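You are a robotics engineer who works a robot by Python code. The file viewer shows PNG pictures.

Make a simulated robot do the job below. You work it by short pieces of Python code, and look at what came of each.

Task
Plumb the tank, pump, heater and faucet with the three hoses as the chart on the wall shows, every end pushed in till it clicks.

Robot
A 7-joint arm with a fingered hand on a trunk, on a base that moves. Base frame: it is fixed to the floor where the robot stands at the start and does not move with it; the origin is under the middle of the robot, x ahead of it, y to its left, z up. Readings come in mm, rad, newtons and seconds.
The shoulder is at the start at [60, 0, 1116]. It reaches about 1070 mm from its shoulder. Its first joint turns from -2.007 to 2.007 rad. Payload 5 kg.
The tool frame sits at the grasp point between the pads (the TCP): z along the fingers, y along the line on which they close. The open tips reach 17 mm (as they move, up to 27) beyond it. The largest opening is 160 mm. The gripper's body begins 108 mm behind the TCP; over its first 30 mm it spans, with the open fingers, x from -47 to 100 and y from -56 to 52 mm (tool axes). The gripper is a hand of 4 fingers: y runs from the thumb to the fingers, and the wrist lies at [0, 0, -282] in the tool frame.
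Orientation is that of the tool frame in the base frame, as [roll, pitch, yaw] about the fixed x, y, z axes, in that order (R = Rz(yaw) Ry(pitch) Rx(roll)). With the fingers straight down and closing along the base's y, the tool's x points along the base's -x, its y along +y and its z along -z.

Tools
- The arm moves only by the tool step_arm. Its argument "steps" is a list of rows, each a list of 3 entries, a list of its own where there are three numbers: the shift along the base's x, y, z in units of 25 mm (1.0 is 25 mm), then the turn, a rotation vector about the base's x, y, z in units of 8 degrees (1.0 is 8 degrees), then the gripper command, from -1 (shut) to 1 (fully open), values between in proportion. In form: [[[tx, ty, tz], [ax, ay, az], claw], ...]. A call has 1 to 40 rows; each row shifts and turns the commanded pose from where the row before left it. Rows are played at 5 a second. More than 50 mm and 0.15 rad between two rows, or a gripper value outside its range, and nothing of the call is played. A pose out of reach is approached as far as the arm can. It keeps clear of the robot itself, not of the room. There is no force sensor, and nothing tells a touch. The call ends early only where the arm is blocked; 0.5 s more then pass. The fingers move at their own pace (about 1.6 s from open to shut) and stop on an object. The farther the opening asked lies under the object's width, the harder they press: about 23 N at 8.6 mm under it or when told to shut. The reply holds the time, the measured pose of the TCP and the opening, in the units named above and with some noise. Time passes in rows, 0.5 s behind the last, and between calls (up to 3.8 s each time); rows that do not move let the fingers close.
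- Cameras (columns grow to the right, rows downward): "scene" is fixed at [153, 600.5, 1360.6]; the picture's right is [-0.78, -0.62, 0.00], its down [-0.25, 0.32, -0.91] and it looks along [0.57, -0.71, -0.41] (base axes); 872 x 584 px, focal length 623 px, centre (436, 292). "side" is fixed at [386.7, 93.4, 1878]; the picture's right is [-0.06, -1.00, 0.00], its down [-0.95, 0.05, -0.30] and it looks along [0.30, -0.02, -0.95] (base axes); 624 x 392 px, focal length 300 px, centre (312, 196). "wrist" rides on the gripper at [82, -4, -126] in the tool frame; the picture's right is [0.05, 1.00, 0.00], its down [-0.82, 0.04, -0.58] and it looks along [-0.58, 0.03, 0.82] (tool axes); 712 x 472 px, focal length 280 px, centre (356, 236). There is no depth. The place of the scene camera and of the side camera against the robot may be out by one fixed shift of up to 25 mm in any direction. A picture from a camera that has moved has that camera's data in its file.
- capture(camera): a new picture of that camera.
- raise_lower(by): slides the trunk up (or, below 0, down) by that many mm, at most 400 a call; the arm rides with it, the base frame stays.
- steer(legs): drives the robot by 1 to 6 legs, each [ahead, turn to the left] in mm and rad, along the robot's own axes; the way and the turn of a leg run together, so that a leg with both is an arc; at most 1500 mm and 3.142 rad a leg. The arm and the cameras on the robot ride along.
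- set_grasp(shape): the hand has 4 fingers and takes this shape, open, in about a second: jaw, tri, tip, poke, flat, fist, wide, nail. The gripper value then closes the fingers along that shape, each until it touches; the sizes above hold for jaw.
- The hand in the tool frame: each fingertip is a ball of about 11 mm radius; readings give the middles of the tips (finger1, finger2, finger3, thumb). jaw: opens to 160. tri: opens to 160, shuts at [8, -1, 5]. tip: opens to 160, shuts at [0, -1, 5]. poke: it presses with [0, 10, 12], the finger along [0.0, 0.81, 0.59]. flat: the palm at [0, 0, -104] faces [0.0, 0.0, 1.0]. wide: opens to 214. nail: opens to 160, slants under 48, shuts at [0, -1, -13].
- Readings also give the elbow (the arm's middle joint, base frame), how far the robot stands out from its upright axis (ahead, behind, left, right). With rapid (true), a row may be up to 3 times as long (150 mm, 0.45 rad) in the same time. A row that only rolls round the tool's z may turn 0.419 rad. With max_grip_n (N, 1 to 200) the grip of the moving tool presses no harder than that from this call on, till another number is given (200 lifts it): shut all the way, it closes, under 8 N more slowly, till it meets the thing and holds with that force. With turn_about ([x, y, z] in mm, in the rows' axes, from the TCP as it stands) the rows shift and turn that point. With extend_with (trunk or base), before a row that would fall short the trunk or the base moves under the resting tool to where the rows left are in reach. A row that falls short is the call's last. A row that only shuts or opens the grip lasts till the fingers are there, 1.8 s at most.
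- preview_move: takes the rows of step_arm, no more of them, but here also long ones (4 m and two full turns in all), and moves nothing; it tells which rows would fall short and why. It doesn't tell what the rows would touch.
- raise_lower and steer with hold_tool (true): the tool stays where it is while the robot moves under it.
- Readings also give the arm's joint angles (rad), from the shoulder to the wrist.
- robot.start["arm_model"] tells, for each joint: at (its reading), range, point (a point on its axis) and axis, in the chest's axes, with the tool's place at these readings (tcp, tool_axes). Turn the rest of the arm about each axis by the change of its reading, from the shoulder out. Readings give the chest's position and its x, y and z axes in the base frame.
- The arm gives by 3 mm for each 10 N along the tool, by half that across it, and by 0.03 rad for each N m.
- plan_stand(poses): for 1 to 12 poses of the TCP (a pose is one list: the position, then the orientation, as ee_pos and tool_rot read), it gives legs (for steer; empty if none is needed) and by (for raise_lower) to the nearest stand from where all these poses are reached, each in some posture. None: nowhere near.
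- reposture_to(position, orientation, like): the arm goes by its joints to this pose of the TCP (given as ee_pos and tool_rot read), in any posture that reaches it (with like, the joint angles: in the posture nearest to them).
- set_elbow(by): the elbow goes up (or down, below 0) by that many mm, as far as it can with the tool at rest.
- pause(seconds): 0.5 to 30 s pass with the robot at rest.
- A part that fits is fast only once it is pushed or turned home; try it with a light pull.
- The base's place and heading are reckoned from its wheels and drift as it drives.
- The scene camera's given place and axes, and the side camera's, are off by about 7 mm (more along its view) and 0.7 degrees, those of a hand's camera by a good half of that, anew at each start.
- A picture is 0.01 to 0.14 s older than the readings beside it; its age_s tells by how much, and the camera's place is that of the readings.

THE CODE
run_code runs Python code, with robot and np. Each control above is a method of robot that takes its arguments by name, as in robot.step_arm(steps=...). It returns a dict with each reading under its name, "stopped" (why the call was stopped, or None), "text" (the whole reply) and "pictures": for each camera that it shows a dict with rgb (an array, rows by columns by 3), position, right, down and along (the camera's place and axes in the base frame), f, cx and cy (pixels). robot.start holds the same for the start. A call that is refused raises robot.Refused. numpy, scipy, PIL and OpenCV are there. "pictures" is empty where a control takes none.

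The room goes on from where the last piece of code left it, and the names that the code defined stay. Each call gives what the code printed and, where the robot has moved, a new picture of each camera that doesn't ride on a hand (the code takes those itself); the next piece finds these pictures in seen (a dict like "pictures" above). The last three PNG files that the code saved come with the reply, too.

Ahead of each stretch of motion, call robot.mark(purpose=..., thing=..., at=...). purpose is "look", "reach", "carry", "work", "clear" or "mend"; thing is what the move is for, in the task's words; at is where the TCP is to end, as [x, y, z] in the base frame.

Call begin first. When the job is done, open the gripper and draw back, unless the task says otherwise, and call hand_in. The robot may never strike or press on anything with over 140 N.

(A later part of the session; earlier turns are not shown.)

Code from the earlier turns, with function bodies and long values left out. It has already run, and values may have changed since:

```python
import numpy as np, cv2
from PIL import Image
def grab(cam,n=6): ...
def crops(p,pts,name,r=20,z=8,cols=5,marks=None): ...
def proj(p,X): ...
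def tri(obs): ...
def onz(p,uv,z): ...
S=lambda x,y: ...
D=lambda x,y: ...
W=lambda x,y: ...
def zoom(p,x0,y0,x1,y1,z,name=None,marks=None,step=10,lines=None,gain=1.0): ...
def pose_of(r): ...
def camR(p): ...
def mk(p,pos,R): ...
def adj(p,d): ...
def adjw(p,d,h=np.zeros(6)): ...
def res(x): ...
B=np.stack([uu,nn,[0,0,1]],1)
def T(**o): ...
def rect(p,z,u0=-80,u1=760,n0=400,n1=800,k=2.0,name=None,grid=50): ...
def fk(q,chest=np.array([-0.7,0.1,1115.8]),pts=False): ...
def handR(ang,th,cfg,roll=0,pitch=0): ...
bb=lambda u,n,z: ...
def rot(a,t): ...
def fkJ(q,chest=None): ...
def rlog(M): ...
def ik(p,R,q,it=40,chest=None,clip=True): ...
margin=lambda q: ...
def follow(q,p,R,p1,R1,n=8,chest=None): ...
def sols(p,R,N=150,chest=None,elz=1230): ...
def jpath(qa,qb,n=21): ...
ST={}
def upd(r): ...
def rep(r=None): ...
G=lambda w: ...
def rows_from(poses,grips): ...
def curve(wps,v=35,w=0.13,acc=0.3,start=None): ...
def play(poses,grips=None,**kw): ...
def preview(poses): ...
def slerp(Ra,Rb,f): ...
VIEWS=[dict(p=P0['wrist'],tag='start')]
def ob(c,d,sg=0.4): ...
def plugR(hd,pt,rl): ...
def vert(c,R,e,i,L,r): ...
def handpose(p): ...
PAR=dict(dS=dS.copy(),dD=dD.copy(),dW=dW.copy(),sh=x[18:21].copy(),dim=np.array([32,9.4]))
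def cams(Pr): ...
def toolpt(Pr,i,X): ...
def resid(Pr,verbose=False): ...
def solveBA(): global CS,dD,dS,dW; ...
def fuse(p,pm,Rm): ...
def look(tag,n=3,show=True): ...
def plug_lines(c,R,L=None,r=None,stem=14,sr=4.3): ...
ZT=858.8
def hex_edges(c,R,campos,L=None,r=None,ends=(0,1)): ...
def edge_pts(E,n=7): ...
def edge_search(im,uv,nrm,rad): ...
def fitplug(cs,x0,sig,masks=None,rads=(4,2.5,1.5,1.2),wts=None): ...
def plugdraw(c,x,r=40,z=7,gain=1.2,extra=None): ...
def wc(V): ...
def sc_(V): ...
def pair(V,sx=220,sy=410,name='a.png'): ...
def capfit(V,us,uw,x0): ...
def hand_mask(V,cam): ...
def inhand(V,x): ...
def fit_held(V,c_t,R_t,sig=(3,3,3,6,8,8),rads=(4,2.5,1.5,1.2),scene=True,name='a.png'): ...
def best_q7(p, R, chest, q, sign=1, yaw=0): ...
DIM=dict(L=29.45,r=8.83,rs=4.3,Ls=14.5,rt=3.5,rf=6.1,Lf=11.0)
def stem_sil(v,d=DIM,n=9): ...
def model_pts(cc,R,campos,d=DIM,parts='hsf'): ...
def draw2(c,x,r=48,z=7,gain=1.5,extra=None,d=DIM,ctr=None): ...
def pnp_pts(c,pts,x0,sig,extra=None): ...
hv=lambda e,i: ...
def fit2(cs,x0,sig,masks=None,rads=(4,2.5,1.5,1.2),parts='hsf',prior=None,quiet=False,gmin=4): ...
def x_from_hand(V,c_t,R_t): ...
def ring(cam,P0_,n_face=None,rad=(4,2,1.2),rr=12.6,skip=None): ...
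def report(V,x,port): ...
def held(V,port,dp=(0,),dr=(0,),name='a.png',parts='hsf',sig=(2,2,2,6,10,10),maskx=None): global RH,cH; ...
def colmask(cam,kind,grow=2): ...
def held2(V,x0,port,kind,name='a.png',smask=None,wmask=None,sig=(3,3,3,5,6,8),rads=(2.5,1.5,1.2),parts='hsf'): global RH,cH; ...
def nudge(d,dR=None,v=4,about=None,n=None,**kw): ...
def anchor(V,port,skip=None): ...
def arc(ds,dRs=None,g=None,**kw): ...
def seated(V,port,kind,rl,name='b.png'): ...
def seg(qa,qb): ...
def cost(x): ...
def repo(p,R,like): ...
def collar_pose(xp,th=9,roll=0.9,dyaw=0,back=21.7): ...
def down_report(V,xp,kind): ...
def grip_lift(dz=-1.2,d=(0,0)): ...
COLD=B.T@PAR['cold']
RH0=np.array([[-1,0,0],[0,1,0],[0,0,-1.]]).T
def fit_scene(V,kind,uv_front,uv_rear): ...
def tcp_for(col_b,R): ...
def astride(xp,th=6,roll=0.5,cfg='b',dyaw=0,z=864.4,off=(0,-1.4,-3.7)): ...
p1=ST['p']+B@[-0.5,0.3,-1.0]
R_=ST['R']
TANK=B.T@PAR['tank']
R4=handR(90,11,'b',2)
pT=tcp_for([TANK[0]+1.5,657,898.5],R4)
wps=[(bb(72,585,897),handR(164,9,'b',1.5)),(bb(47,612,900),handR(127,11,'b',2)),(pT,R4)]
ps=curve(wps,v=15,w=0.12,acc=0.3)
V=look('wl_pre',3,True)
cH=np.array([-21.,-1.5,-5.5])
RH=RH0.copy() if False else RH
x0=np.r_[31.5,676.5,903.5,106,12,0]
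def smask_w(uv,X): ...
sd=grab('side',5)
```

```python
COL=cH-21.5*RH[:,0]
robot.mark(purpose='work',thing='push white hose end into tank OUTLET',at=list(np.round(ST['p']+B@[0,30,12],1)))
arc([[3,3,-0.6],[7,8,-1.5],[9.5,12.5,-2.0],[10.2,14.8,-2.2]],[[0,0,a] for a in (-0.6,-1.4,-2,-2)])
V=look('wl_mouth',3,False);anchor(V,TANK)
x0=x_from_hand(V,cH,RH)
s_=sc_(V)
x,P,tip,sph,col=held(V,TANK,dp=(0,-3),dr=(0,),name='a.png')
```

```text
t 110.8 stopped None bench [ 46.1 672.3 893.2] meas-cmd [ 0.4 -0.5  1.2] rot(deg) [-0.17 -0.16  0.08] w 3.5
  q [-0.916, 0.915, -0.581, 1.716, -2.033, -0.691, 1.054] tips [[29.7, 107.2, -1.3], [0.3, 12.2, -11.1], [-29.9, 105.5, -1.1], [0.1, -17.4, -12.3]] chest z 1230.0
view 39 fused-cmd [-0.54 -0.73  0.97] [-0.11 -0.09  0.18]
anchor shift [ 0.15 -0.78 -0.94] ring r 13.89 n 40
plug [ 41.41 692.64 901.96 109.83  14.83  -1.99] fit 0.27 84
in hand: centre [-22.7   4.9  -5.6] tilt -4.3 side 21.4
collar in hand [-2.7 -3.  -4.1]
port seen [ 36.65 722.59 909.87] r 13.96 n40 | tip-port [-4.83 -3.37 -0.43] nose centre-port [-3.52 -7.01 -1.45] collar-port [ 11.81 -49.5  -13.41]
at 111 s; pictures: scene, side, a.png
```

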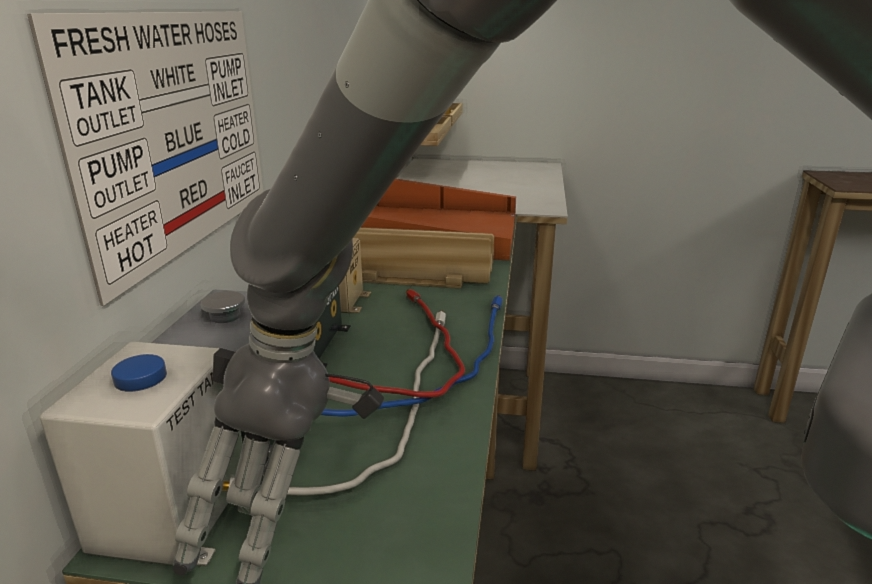

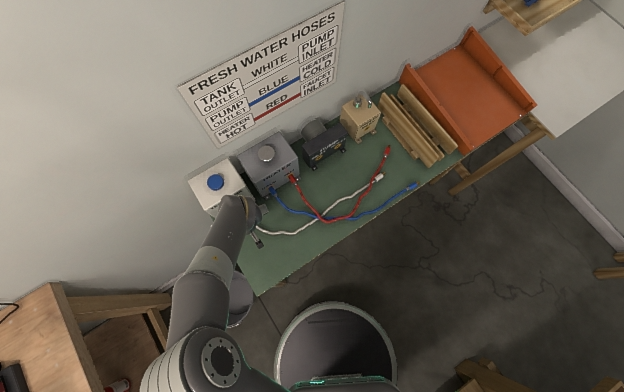

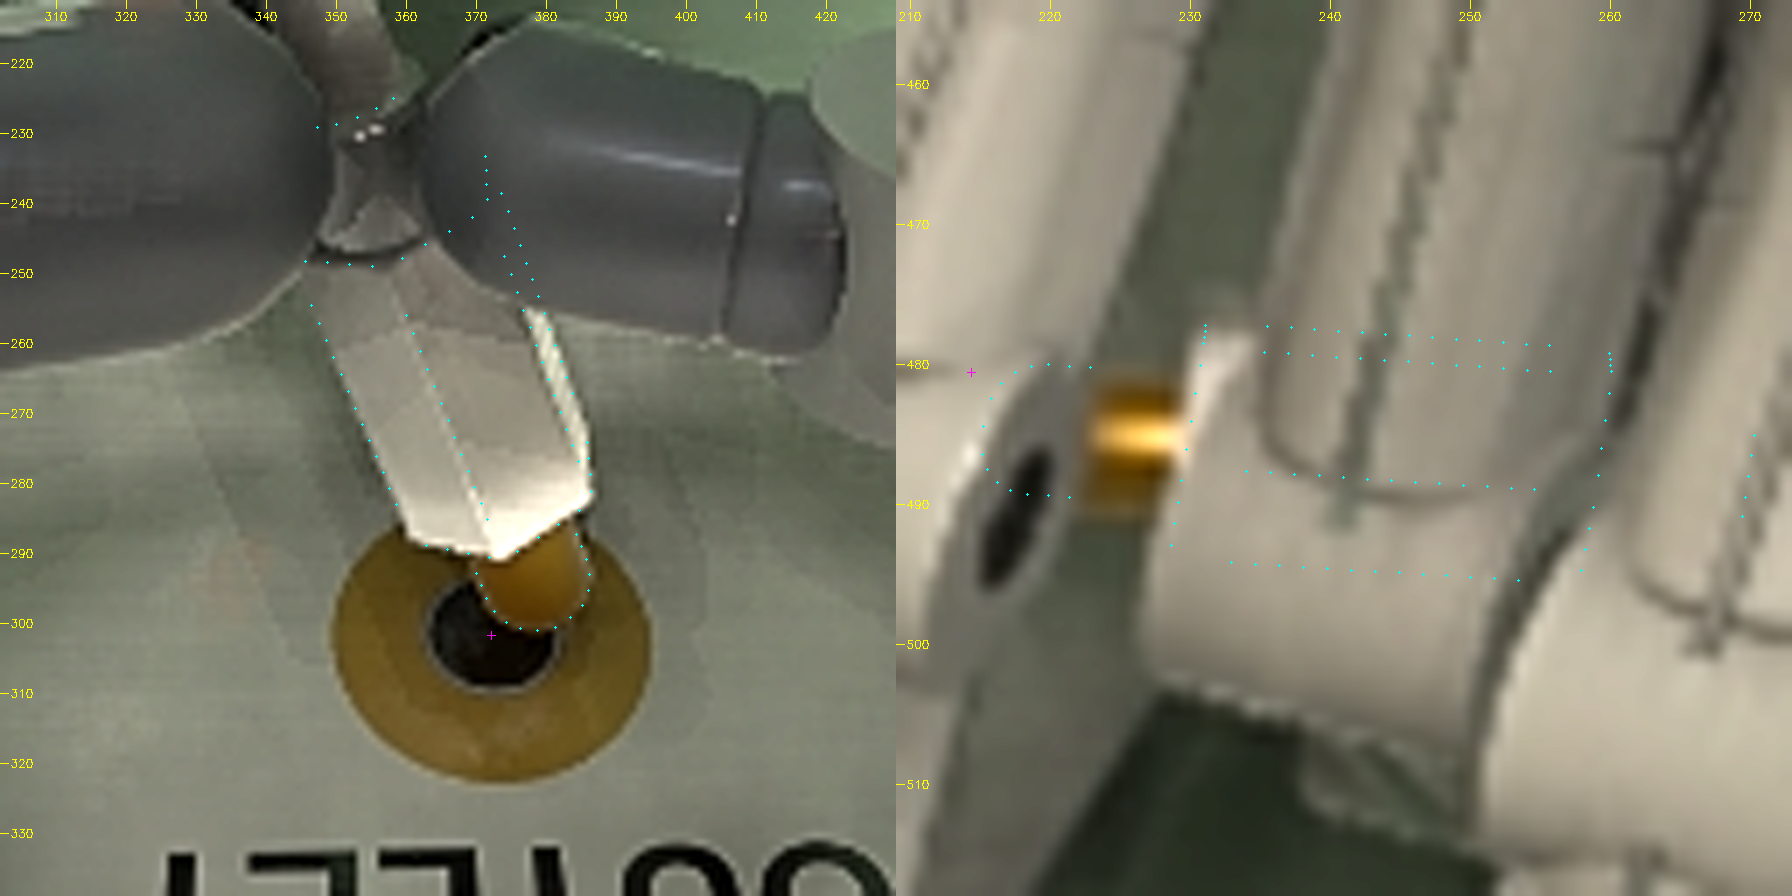

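```python
def smask_w(uv,X): return (uv[:,0]>222.5)&(uv[:,0]<228.5)|((uv[:,0]>=228.5)&(uv[:,0]<234)&(uv[:,1]<484))
x,P,tip,sph,col=held2(V,x+[0,1.2,-0.8,0,0,0],TANK,'w',smask=smask_w,rads=(2.5,1.5,1.2))
```

```text
plug [ 41.3  693.76 901.17 110.04  15.31  -2.01] sd [0.08 0.26 0.21 0.33 0.38 0.76] rms 0.51 90
in hand: centre [-23.7   5.   -4.6] tilt -4.8 side 21.6
collar in hand [-3.7 -2.9 -2.9]
port seen [ 36.65 722.59 909.87] r 13.96 n40 | tip-port [-5.02 -2.34 -0.98] nose centre-port [-3.7  -5.97 -2.03] collar-port [ 11.75 -48.3  -14.37]
at 111 s; pictures: a.png
```

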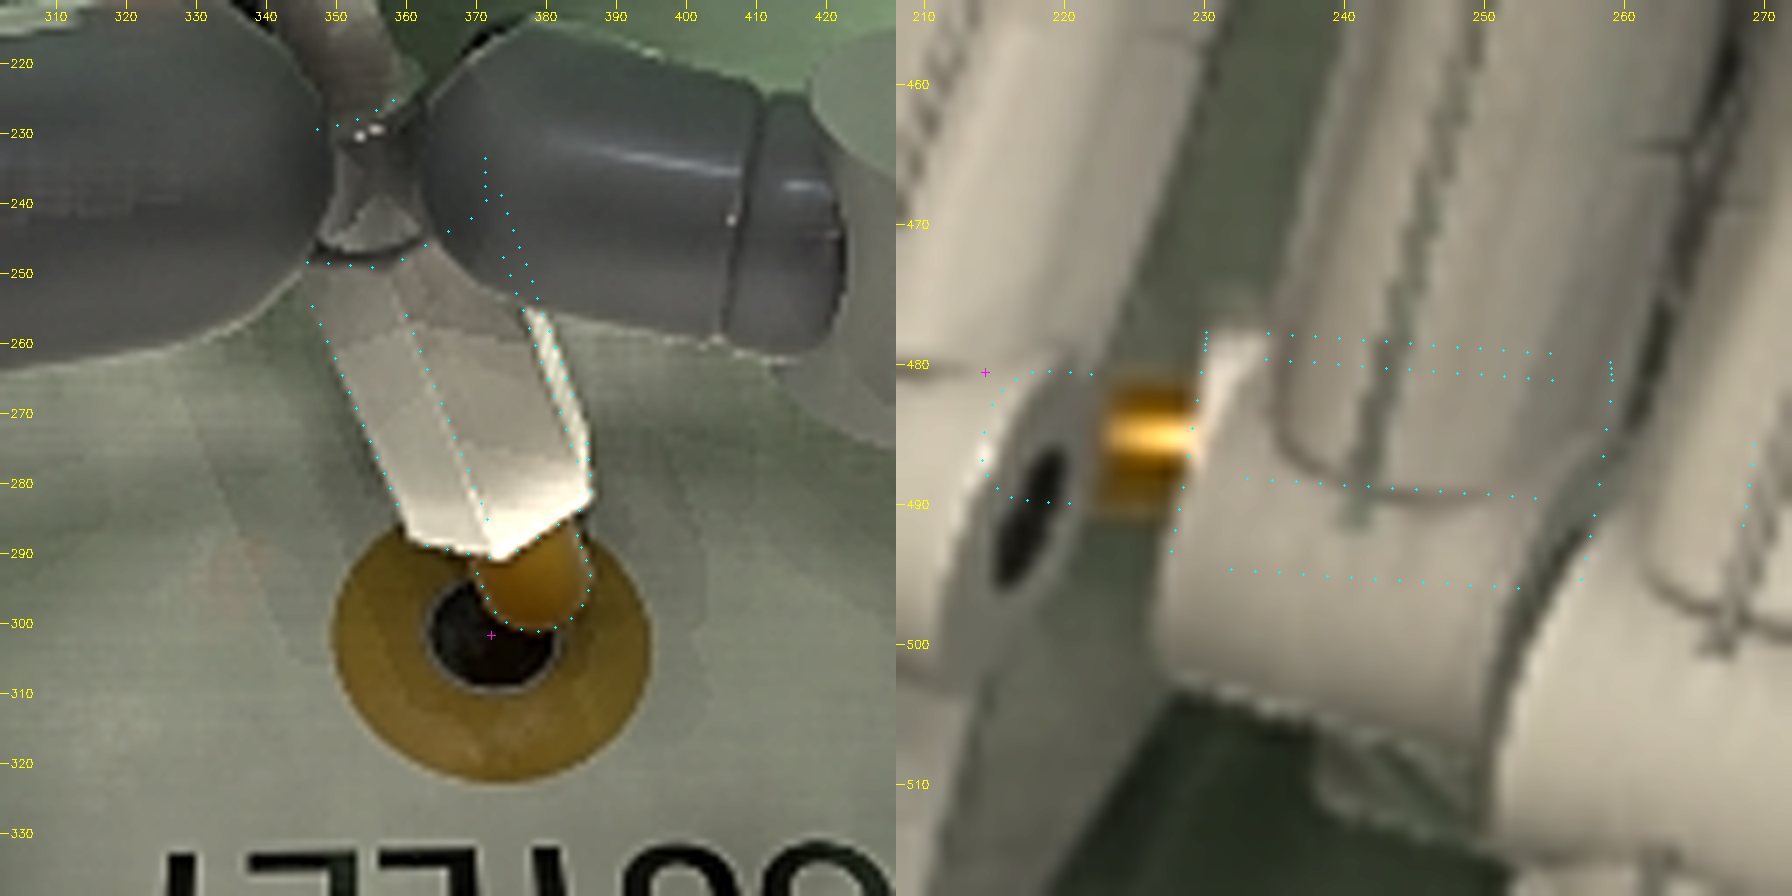

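```python
COL=cH-21.5*RH[:,0]
arc([[3.2,1.0,2.0],[4.7,3.3,2.9],[4.7,6.3,3.0]])
V=look('wl_enter',3,False);anchor(V,TANK)
x,P,tip,sph,col=held(V,TANK,dp=(0,-3),dr=(0,),name='a.png',parts='hf')
```

```text
t 111.8 stopped None bench [ 50.4 677.  895.6] meas-cmd [ 0.1 -2.   0.6] rot(deg) [-0.17 -0.16  0.08] w 3.0
  q [-0.908, 0.922, -0.586, 1.695, -2.039, -0.709, 1.065] tips [[29.6, 105.9, -0.9], [0.3, 12.2, -11.1], [-29.9, 105.5, -1.1], [0.0, -17.9, -13.2]] chest z 1231.2
view 40 fused-cmd [ 0.18 -2.28 -0.72] [-0.16 -0.1   0.14]
anchor shift [-0.34 -0.45 -0.56] ring r 13.95 n 36
plug [ 45.89 698.09 903.2  111.78  17.15  -4.67] fit 0.25 66
in hand: centre [-23.    5.3  -5.1] tilt -7.0 side 23.1
collar in hand [-3.3 -3.1 -2.7]
port seen [ 36.65 722.59 909.87] r 13.99 n36 | tip-port [-1.13  1.44  1.95] nose centre-port [ 0.29 -2.11  0.77] collar-port [ 16.86 -43.57 -13.01]
at 112 s; pictures: scene, side, a.png
```

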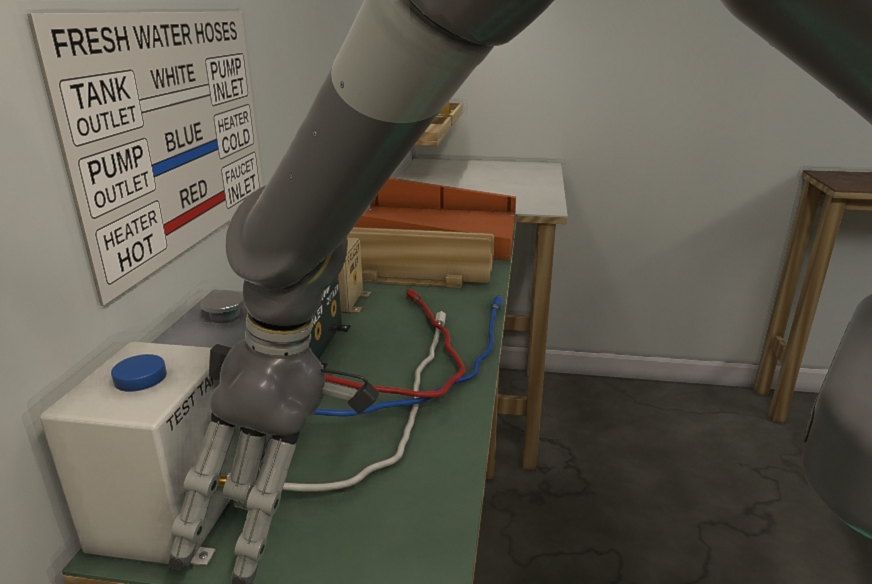

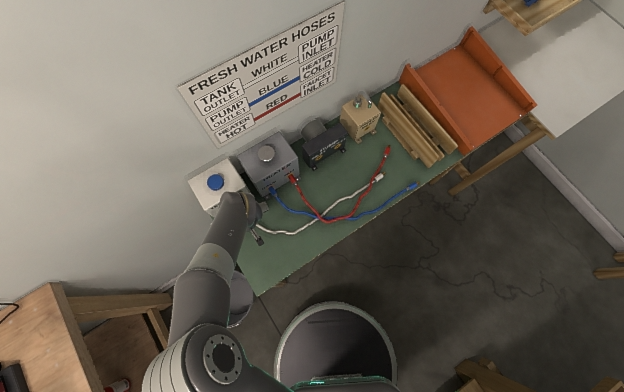

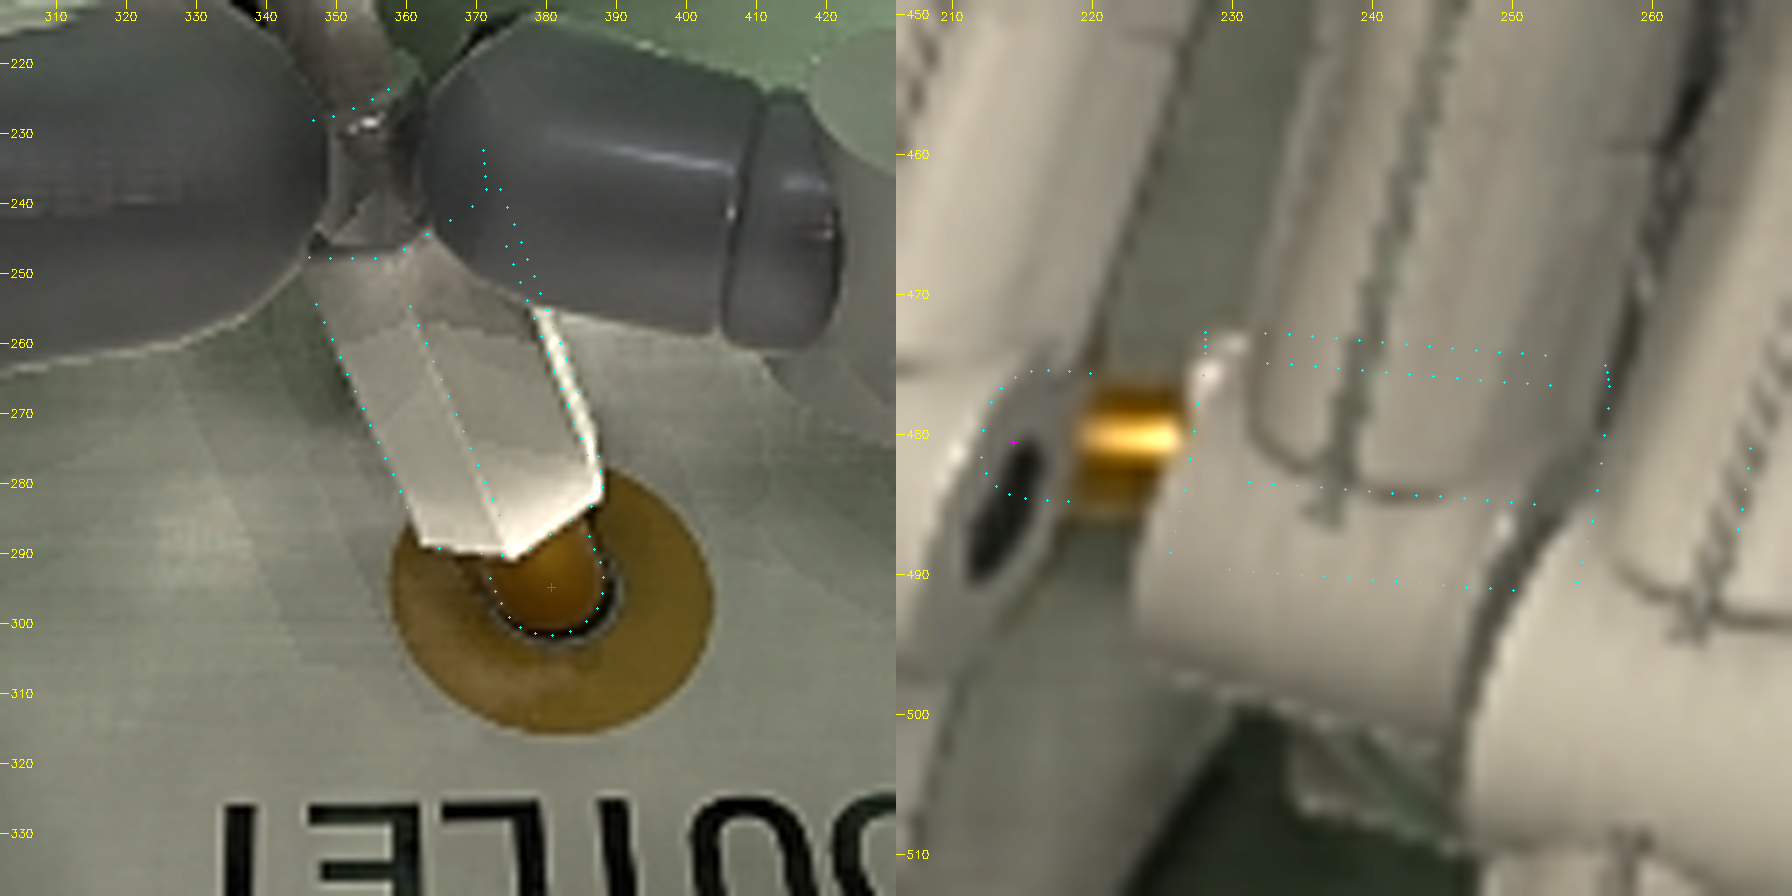

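```python
COL=cH-21.5*RH[:,0]
arc([[-2,0.5,1.5],[-5.5,0.7,4.3],[-9.5,0.7,7.5],[-13,0.9,10.5],[-15.8,1.3,12.8],[-17.3,2,13.9]],[[0,0,a] for a in (0.5,1.2,2,2.8,3.5,4)])
V=look('wl_in',3,False);anchor(V,TANK)
t_,R_=handpose(V['p']);cb=B.T@(t_+R_@np.array([-1.,-2.8,-4]));a=TANK+[0,2,0]-cb;a/=np.linalg.norm(a)
x0=np.r_[cb+21.5*a,np.degrees(np.arctan2(a[1],a[0])),np.degrees(np.arcsin(a[2])),-3]
cH,RH=inhand(V,x0)
x,P,tip,sph,col=held(V,TANK,dp=(0,),dr=(0,),name='a.png',parts='hf')
```

```text
t 113.4 stopped None bench [ 37.  678.6 908.8] meas-cmd [ 3.8 -2.2 -0.1] rot(deg) [ 0.19 -0.22 -0.09] w 1.5
  q [-0.932, 0.897, -0.592, 1.695, -2.058, -0.728, 1.047] tips [[29.7, 95.4, 3.9], [0.5, 9.7, -10.8], [-29.9, 95.1, 4.6], [0.2, -17.0, -12.5]] chest z 1231.3
view 41 fused-cmd [ 3.06 -2.1  -0.67] [ 0.14 -0.15 -0.13]
anchor shift [-1.57 -0.64 -0.38] ring r 13.90 n 36
in hand: centre [-21.9  -3.1   1. ] tilt 13.6 side -0.7
plug [ 37.46 699.35 911.36  91.29   0.21   5.69] fit 0.14 47
in hand: centre [-21.4  -3.3   0.5] tilt 10.9 side -0.6
collar in hand [-0.3 -3.1 -3.6]
port seen [ 36.65 722.59 909.86] r 13.96 n36 | tip-port [0.15 5.98 1.61] nose centre-port [0.24 1.98 1.59] collar-port [  1.3  -44.73   1.42]
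at 114 s; pictures: scene, side, a.png
```

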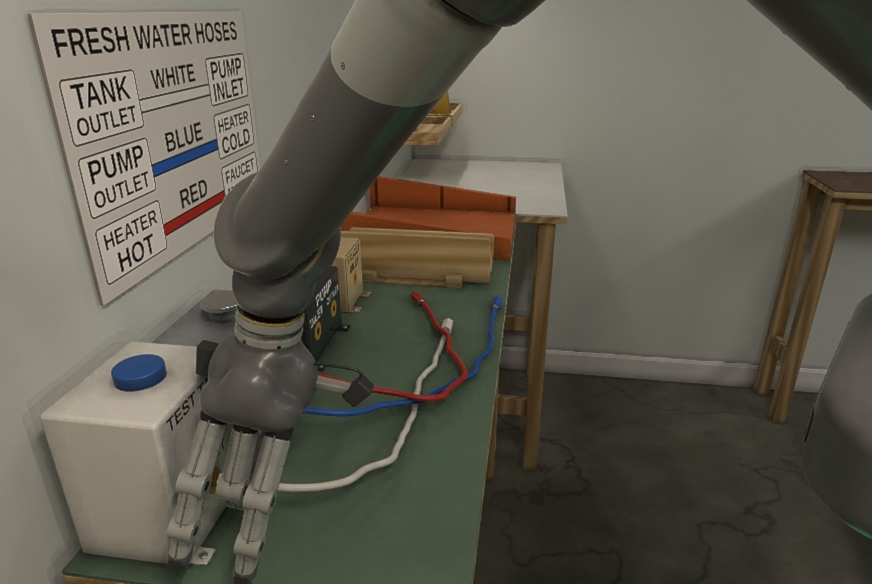

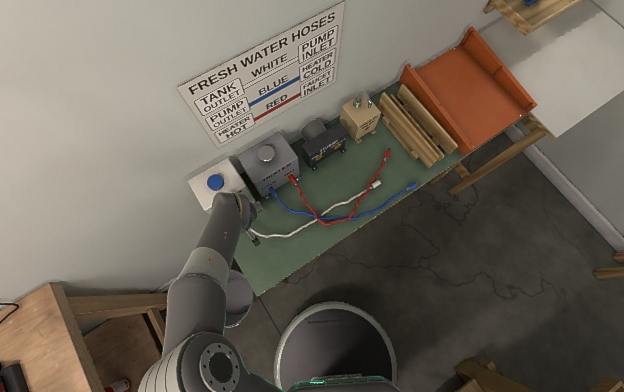

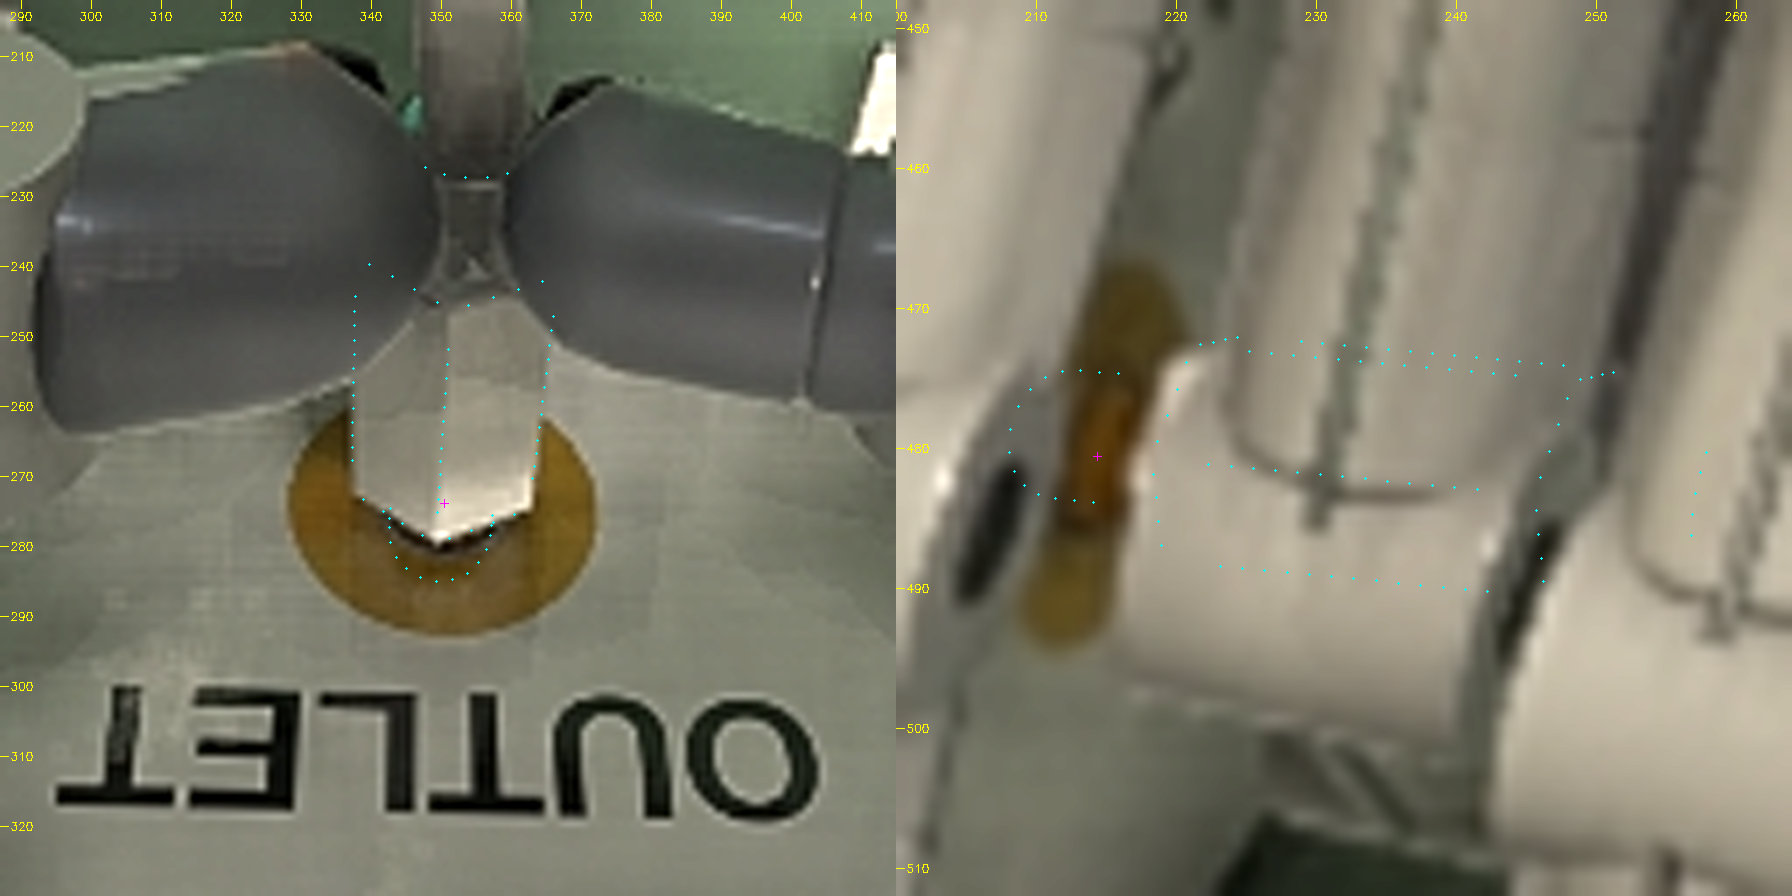

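```python
COL=np.array([-1,-3,-2.])
arc([[-0.6,2.5,-0.6],[-1.2,5.5,-1.0],[-1.8,8.5,-1.0],[-2.2,10.8,-1.0],[-2.4,12,-1.0]],[[0,0,a] for a in (0.1,0.2,0.3,0.4,0.5)],max_grip_n=10)
V=look('wl_home',3,False)
x=seated(V,TANK,'w',4)
```

```text
t 115.3 stopped None bench [ 35.4 685.  906.4] meas-cmd [ 4.5 -7.8 -1.5] rot(deg) [-0.26 -0.46 -0.46] w 2.2
  q [-0.93, 0.918, -0.595, 1.658, -2.065, -0.754, 1.077] tips [[29.7, 95.4, 3.9], [-0.5, 10.5, -11.5], [-29.9, 95.1, 4.6], [0.1, -18.0, -12.4]] chest z 1230.9
view 42 fused-cmd [ 4.34 -7.67 -1.82] [-0.33 -0.35 -0.43]
anchor shift [-1.74 -0.15  0.23] ring r 13.95 n 32
plug [ 36.76 706.52 910.5   90.49  -0.33   9.19] sd [0.15 1.17 0.9  0.57 0.67 0.88] rms 0.44 56
in hand: centre [-21.8  -3.9  -0.3] tilt 10.9 side -1.6
collar in hand [-0.7 -3.4 -4.4]
port seen [ 36.66 722.59 909.86] r 13.97 n32 | tip-port [-0.15 13.16  0.47] nose centre-port [-0.12  9.16  0.49] collar-port [  0.28 -37.56   0.77]
GAP 1.34
at 115 s; pictures: scene, side, b.png
```

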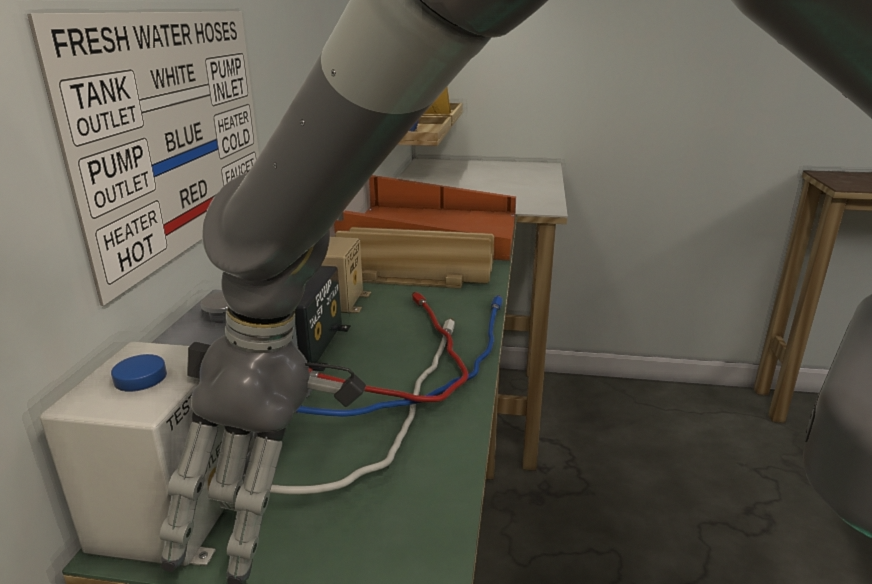

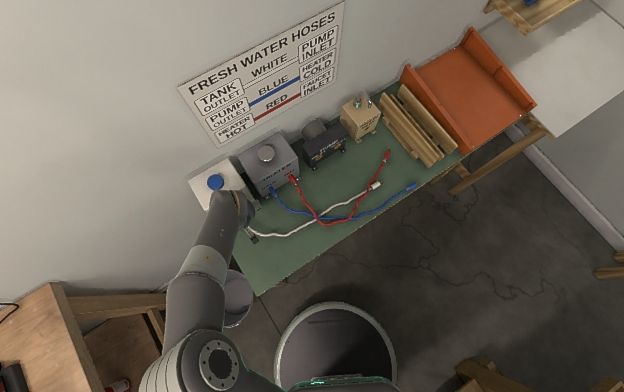

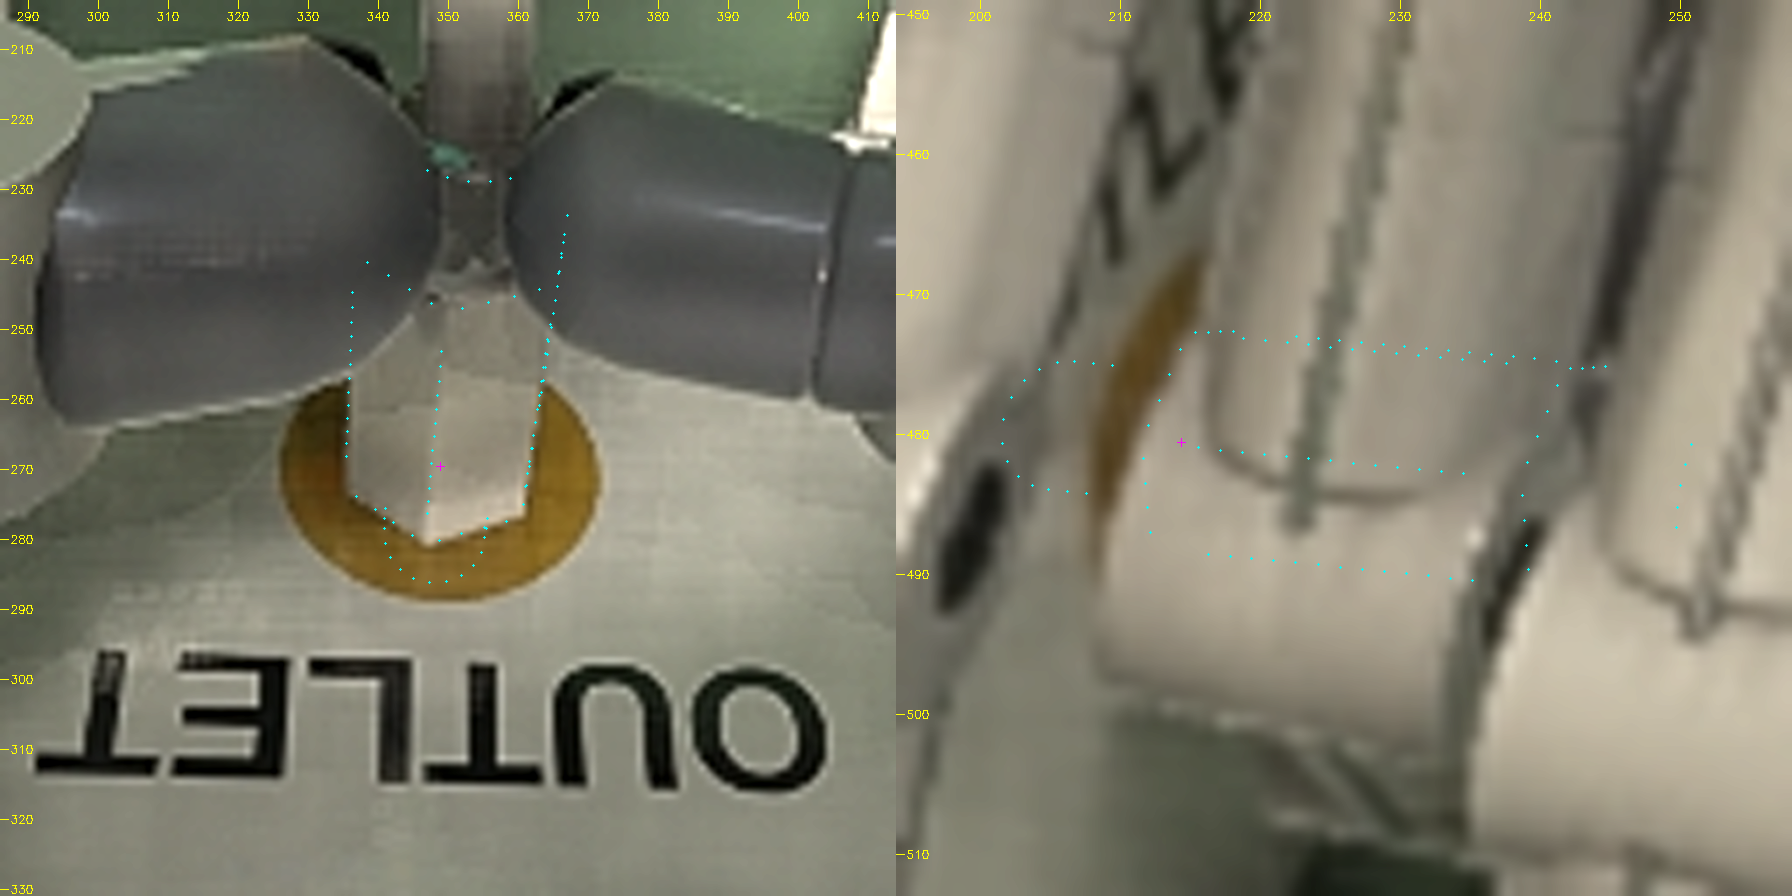

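```python
def gap(V,port,x0):
    c=wc(V);hm=hand_mask(V,c)
    pr=lambda cc,Rp:((B.T@(cc+Rp[:,0]*20)-port)[[0,2]]-[0,0.45])/0.05
    x,q_,k=fit2([c],x0,(2,2,2,3,3,6),masks=[hm],parts='hf',prior=pr,rads=(2,1.5,1.2),quiet=True)
    g=port[1]-(x[1]+DIM['L']/2*np.sin(np.radians(x[3]))*np.cos(np.radians(x[4])));print('gap on axis %.2f'%g,x.round(2),round(q_,2),k);return g
for i,pt,rl in [(34,COLD,2),(35,COLD,3),(42,TANK,9)]: gap(VIEWS[i],pt,np.r_[pt+[0,-15.2,0],90,1,rl])
arc([[-0.4,1.5,0.2],[-0.4,1.5,0.2],[0.8,-2.5,0],[2.4,-7,0],[3.4,-10.5,0],[3.6,-12.5,0]])
V=look('wl_pull',3,False)
x=seated(V,TANK,'w',9);gap(V,TANK,x)
```

```text
gap on axis 0.16 [172.   707.78 909.7   90.59   1.68   2.67] 0.18 53
gap on axis -0.17 [171.92 708.13 909.19  90.36   3.14   2.87] 0.18 55
gap on axis 1.21 [ 36.72 706.66 910.41  90.21  -0.26   9.3 ] 0.2 58
t 116.9 stopped None bench [ 32.6 681.  907.5] meas-cmd [-1.8  0.7 -0.4] rot(deg) [ 0.24 -0.21 -0.19] w 1.9
  q [-0.916, 0.894, -0.571, 1.688, -2.08, -0.719, 1.049] tips [[29.7, 95.4, 3.9], [-0.5, 10.5, -11.5], [-29.9, 95.1, 4.6], [0.1, -18.0, -12.4]] chest z 1230.9
view 43 fused-cmd [-0.74  1.   -1.11] [ 0.26 -0.19 -0.2 ]
anchor shift [ 0.37 -0.    0.38] ring r 13.95 n 36
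plug [ 37.22 705.84 910.81  91.71   0.3    9.42] sd [0.15 1.15 0.85 0.55 0.66 0.89] rms 0.5 60
in hand: centre [-24.6  -4.    1. ] tilt 10.9 side -0.6
collar in hand [-3.5 -3.8 -3. ]
port seen [ 36.65 722.59 909.87] r 13.95 n36 | tip-port [-0.31 12.46  1.09] nose centre-port [-0.19  8.46  1.07] collar-port [  1.21 -38.24   0.83]
GAP 2.03
gap on axis 1.13 [ 37.13 706.74 910.1   91.4    0.64   9.57] 0.26 63
at 117 s; pictures: scene, side, b.png
```

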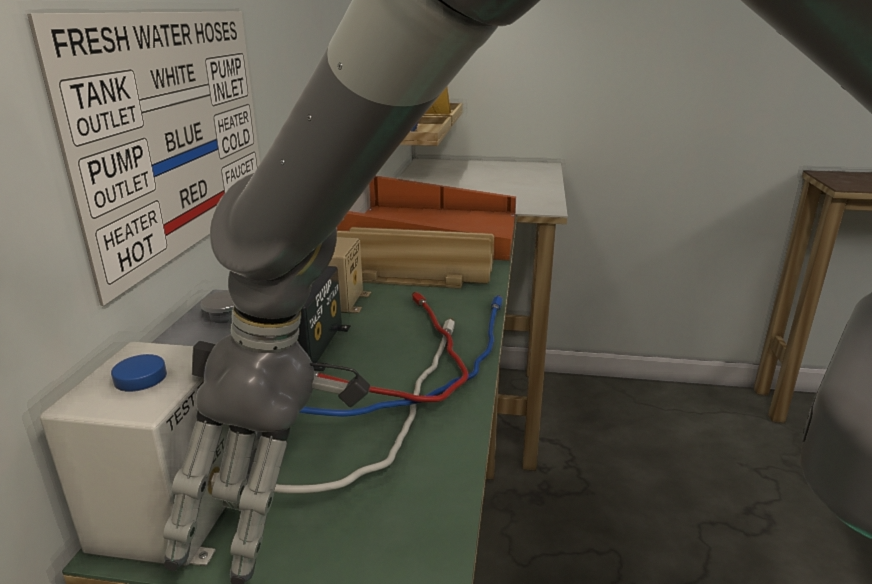

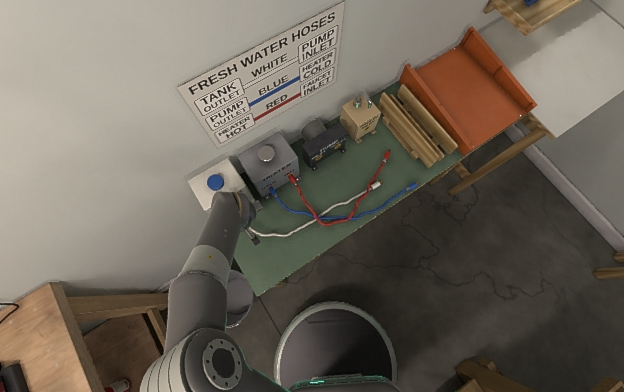

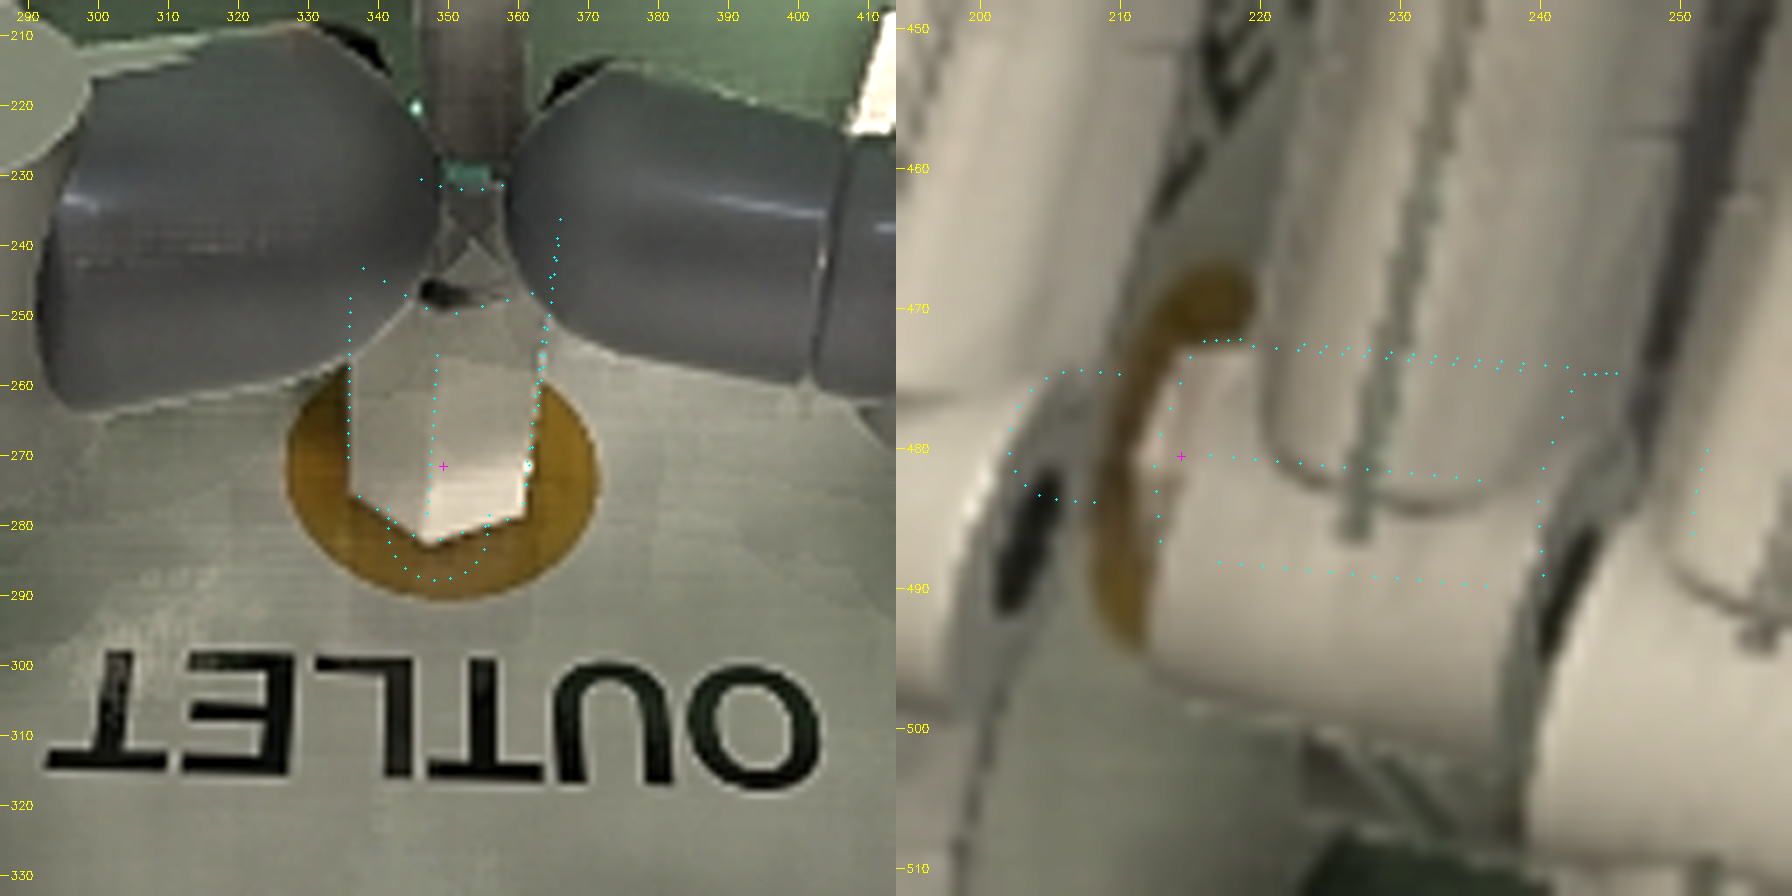

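```python
S8=grab('scene',16);s_=dict(CS['scene'],rgb=S8['rgb'])
def hexfront(port,g,roll,dz=0,du=0):
    Rp=plugR(np.pi/2,0,np.radians(roll));c0=B@(port+[du,-g,dz])
    return np.array([c0+8.83*(np.cos(t)*Rp[:,2]+np.sin(t)*Rp[:,1]) for t in np.radians(np.arange(0,361,60))])
def circ(port,r): return np.array([B@(port+[r*np.cos(t),0,r*np.sin(t)]) for t in np.linspace(0,2*np.pi,60)])
ims=[]
for g in (None,0.0,1.0):
    L=None if g is None else [proj(s_,hexfront(TANK,g,9.4)),proj(s_,circ(TANK,14))]
    ims.append(zoom(s_,202,462,228,500,24,lines=L,gain=1.4,step=5))
Image.fromarray(np.hstack(ims)).save('a.png')
W8=grab('wrist',12);c=wc(V);c=dict(c,rgb=W8['rgb'])
ims=[]
for g in (None,0.0,1.0):
    L=None if g is None else [proj(c,hexfront(TANK,g,9.4)),proj(c,circ(TANK,14))]
    ims.append(zoom(c,323,250,375,295,12,lines=L,gain=1.1,step=5))
Image.fromarray(np.hstack(ims)).save('b.png')
```

```text
at 117 s; pictures: a.png, b.png
```

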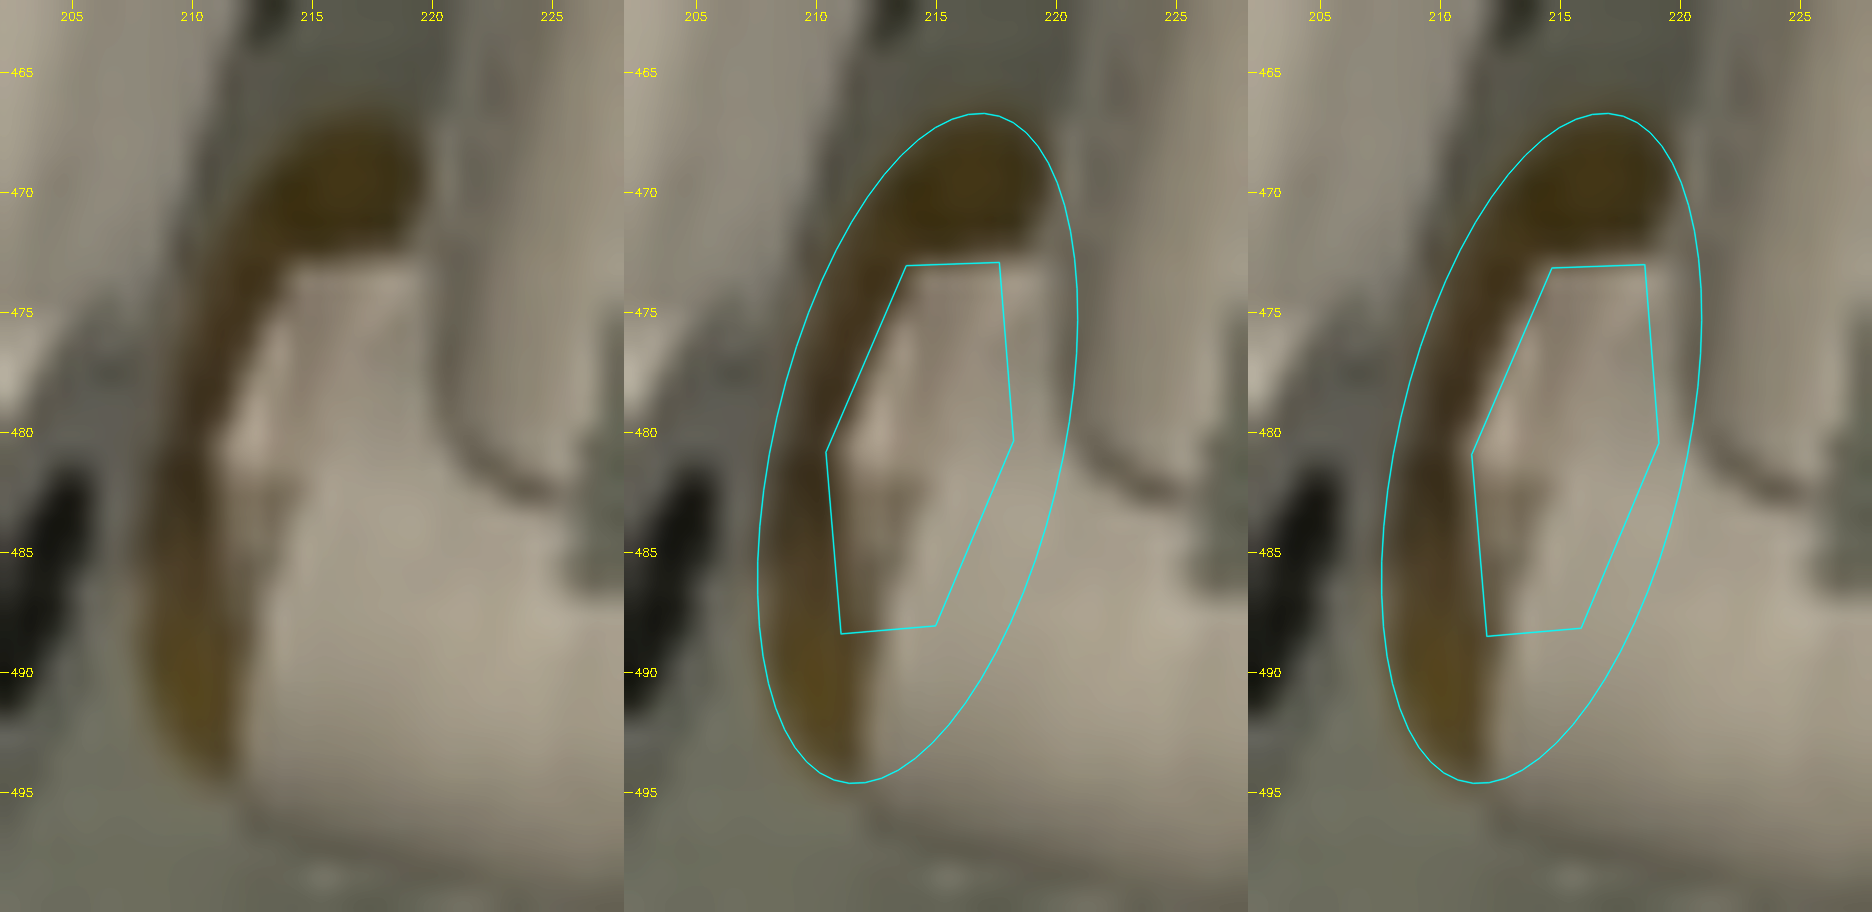

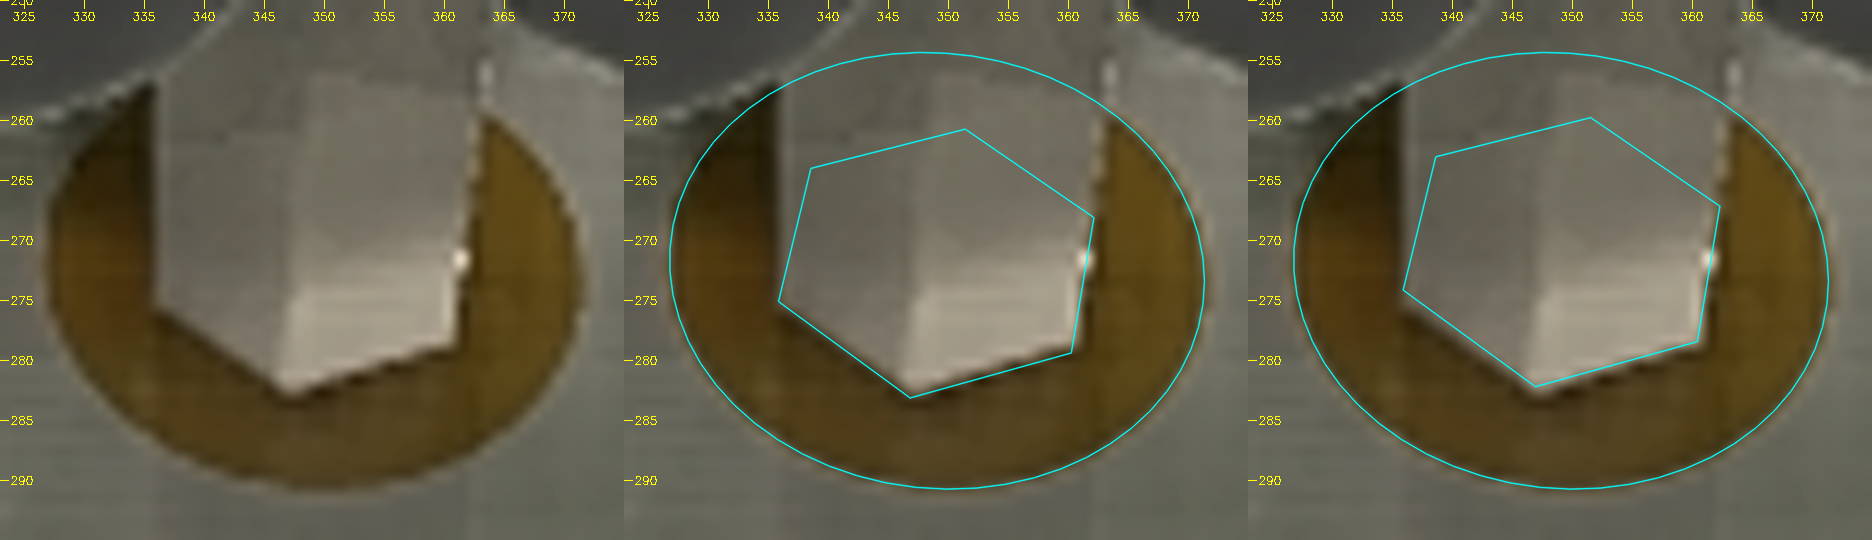

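```python
sd=grab('side',8);sd_=dict(CS['side'],rgb=sd['rgb'])
Image.fromarray(np.vstack([rect(s_,ZT+8,u0=200,u1=720,n0=430,n1=740,k=3),rect(sd_,ZT+8,u0=200,u1=720,n0=430,n1=740,k=3)])).save('b.png')
zoom(s_,390,275,520,415,10,'a.png',gain=1.4)
```

```text
at 117 s; pictures: b.png, a.png
```

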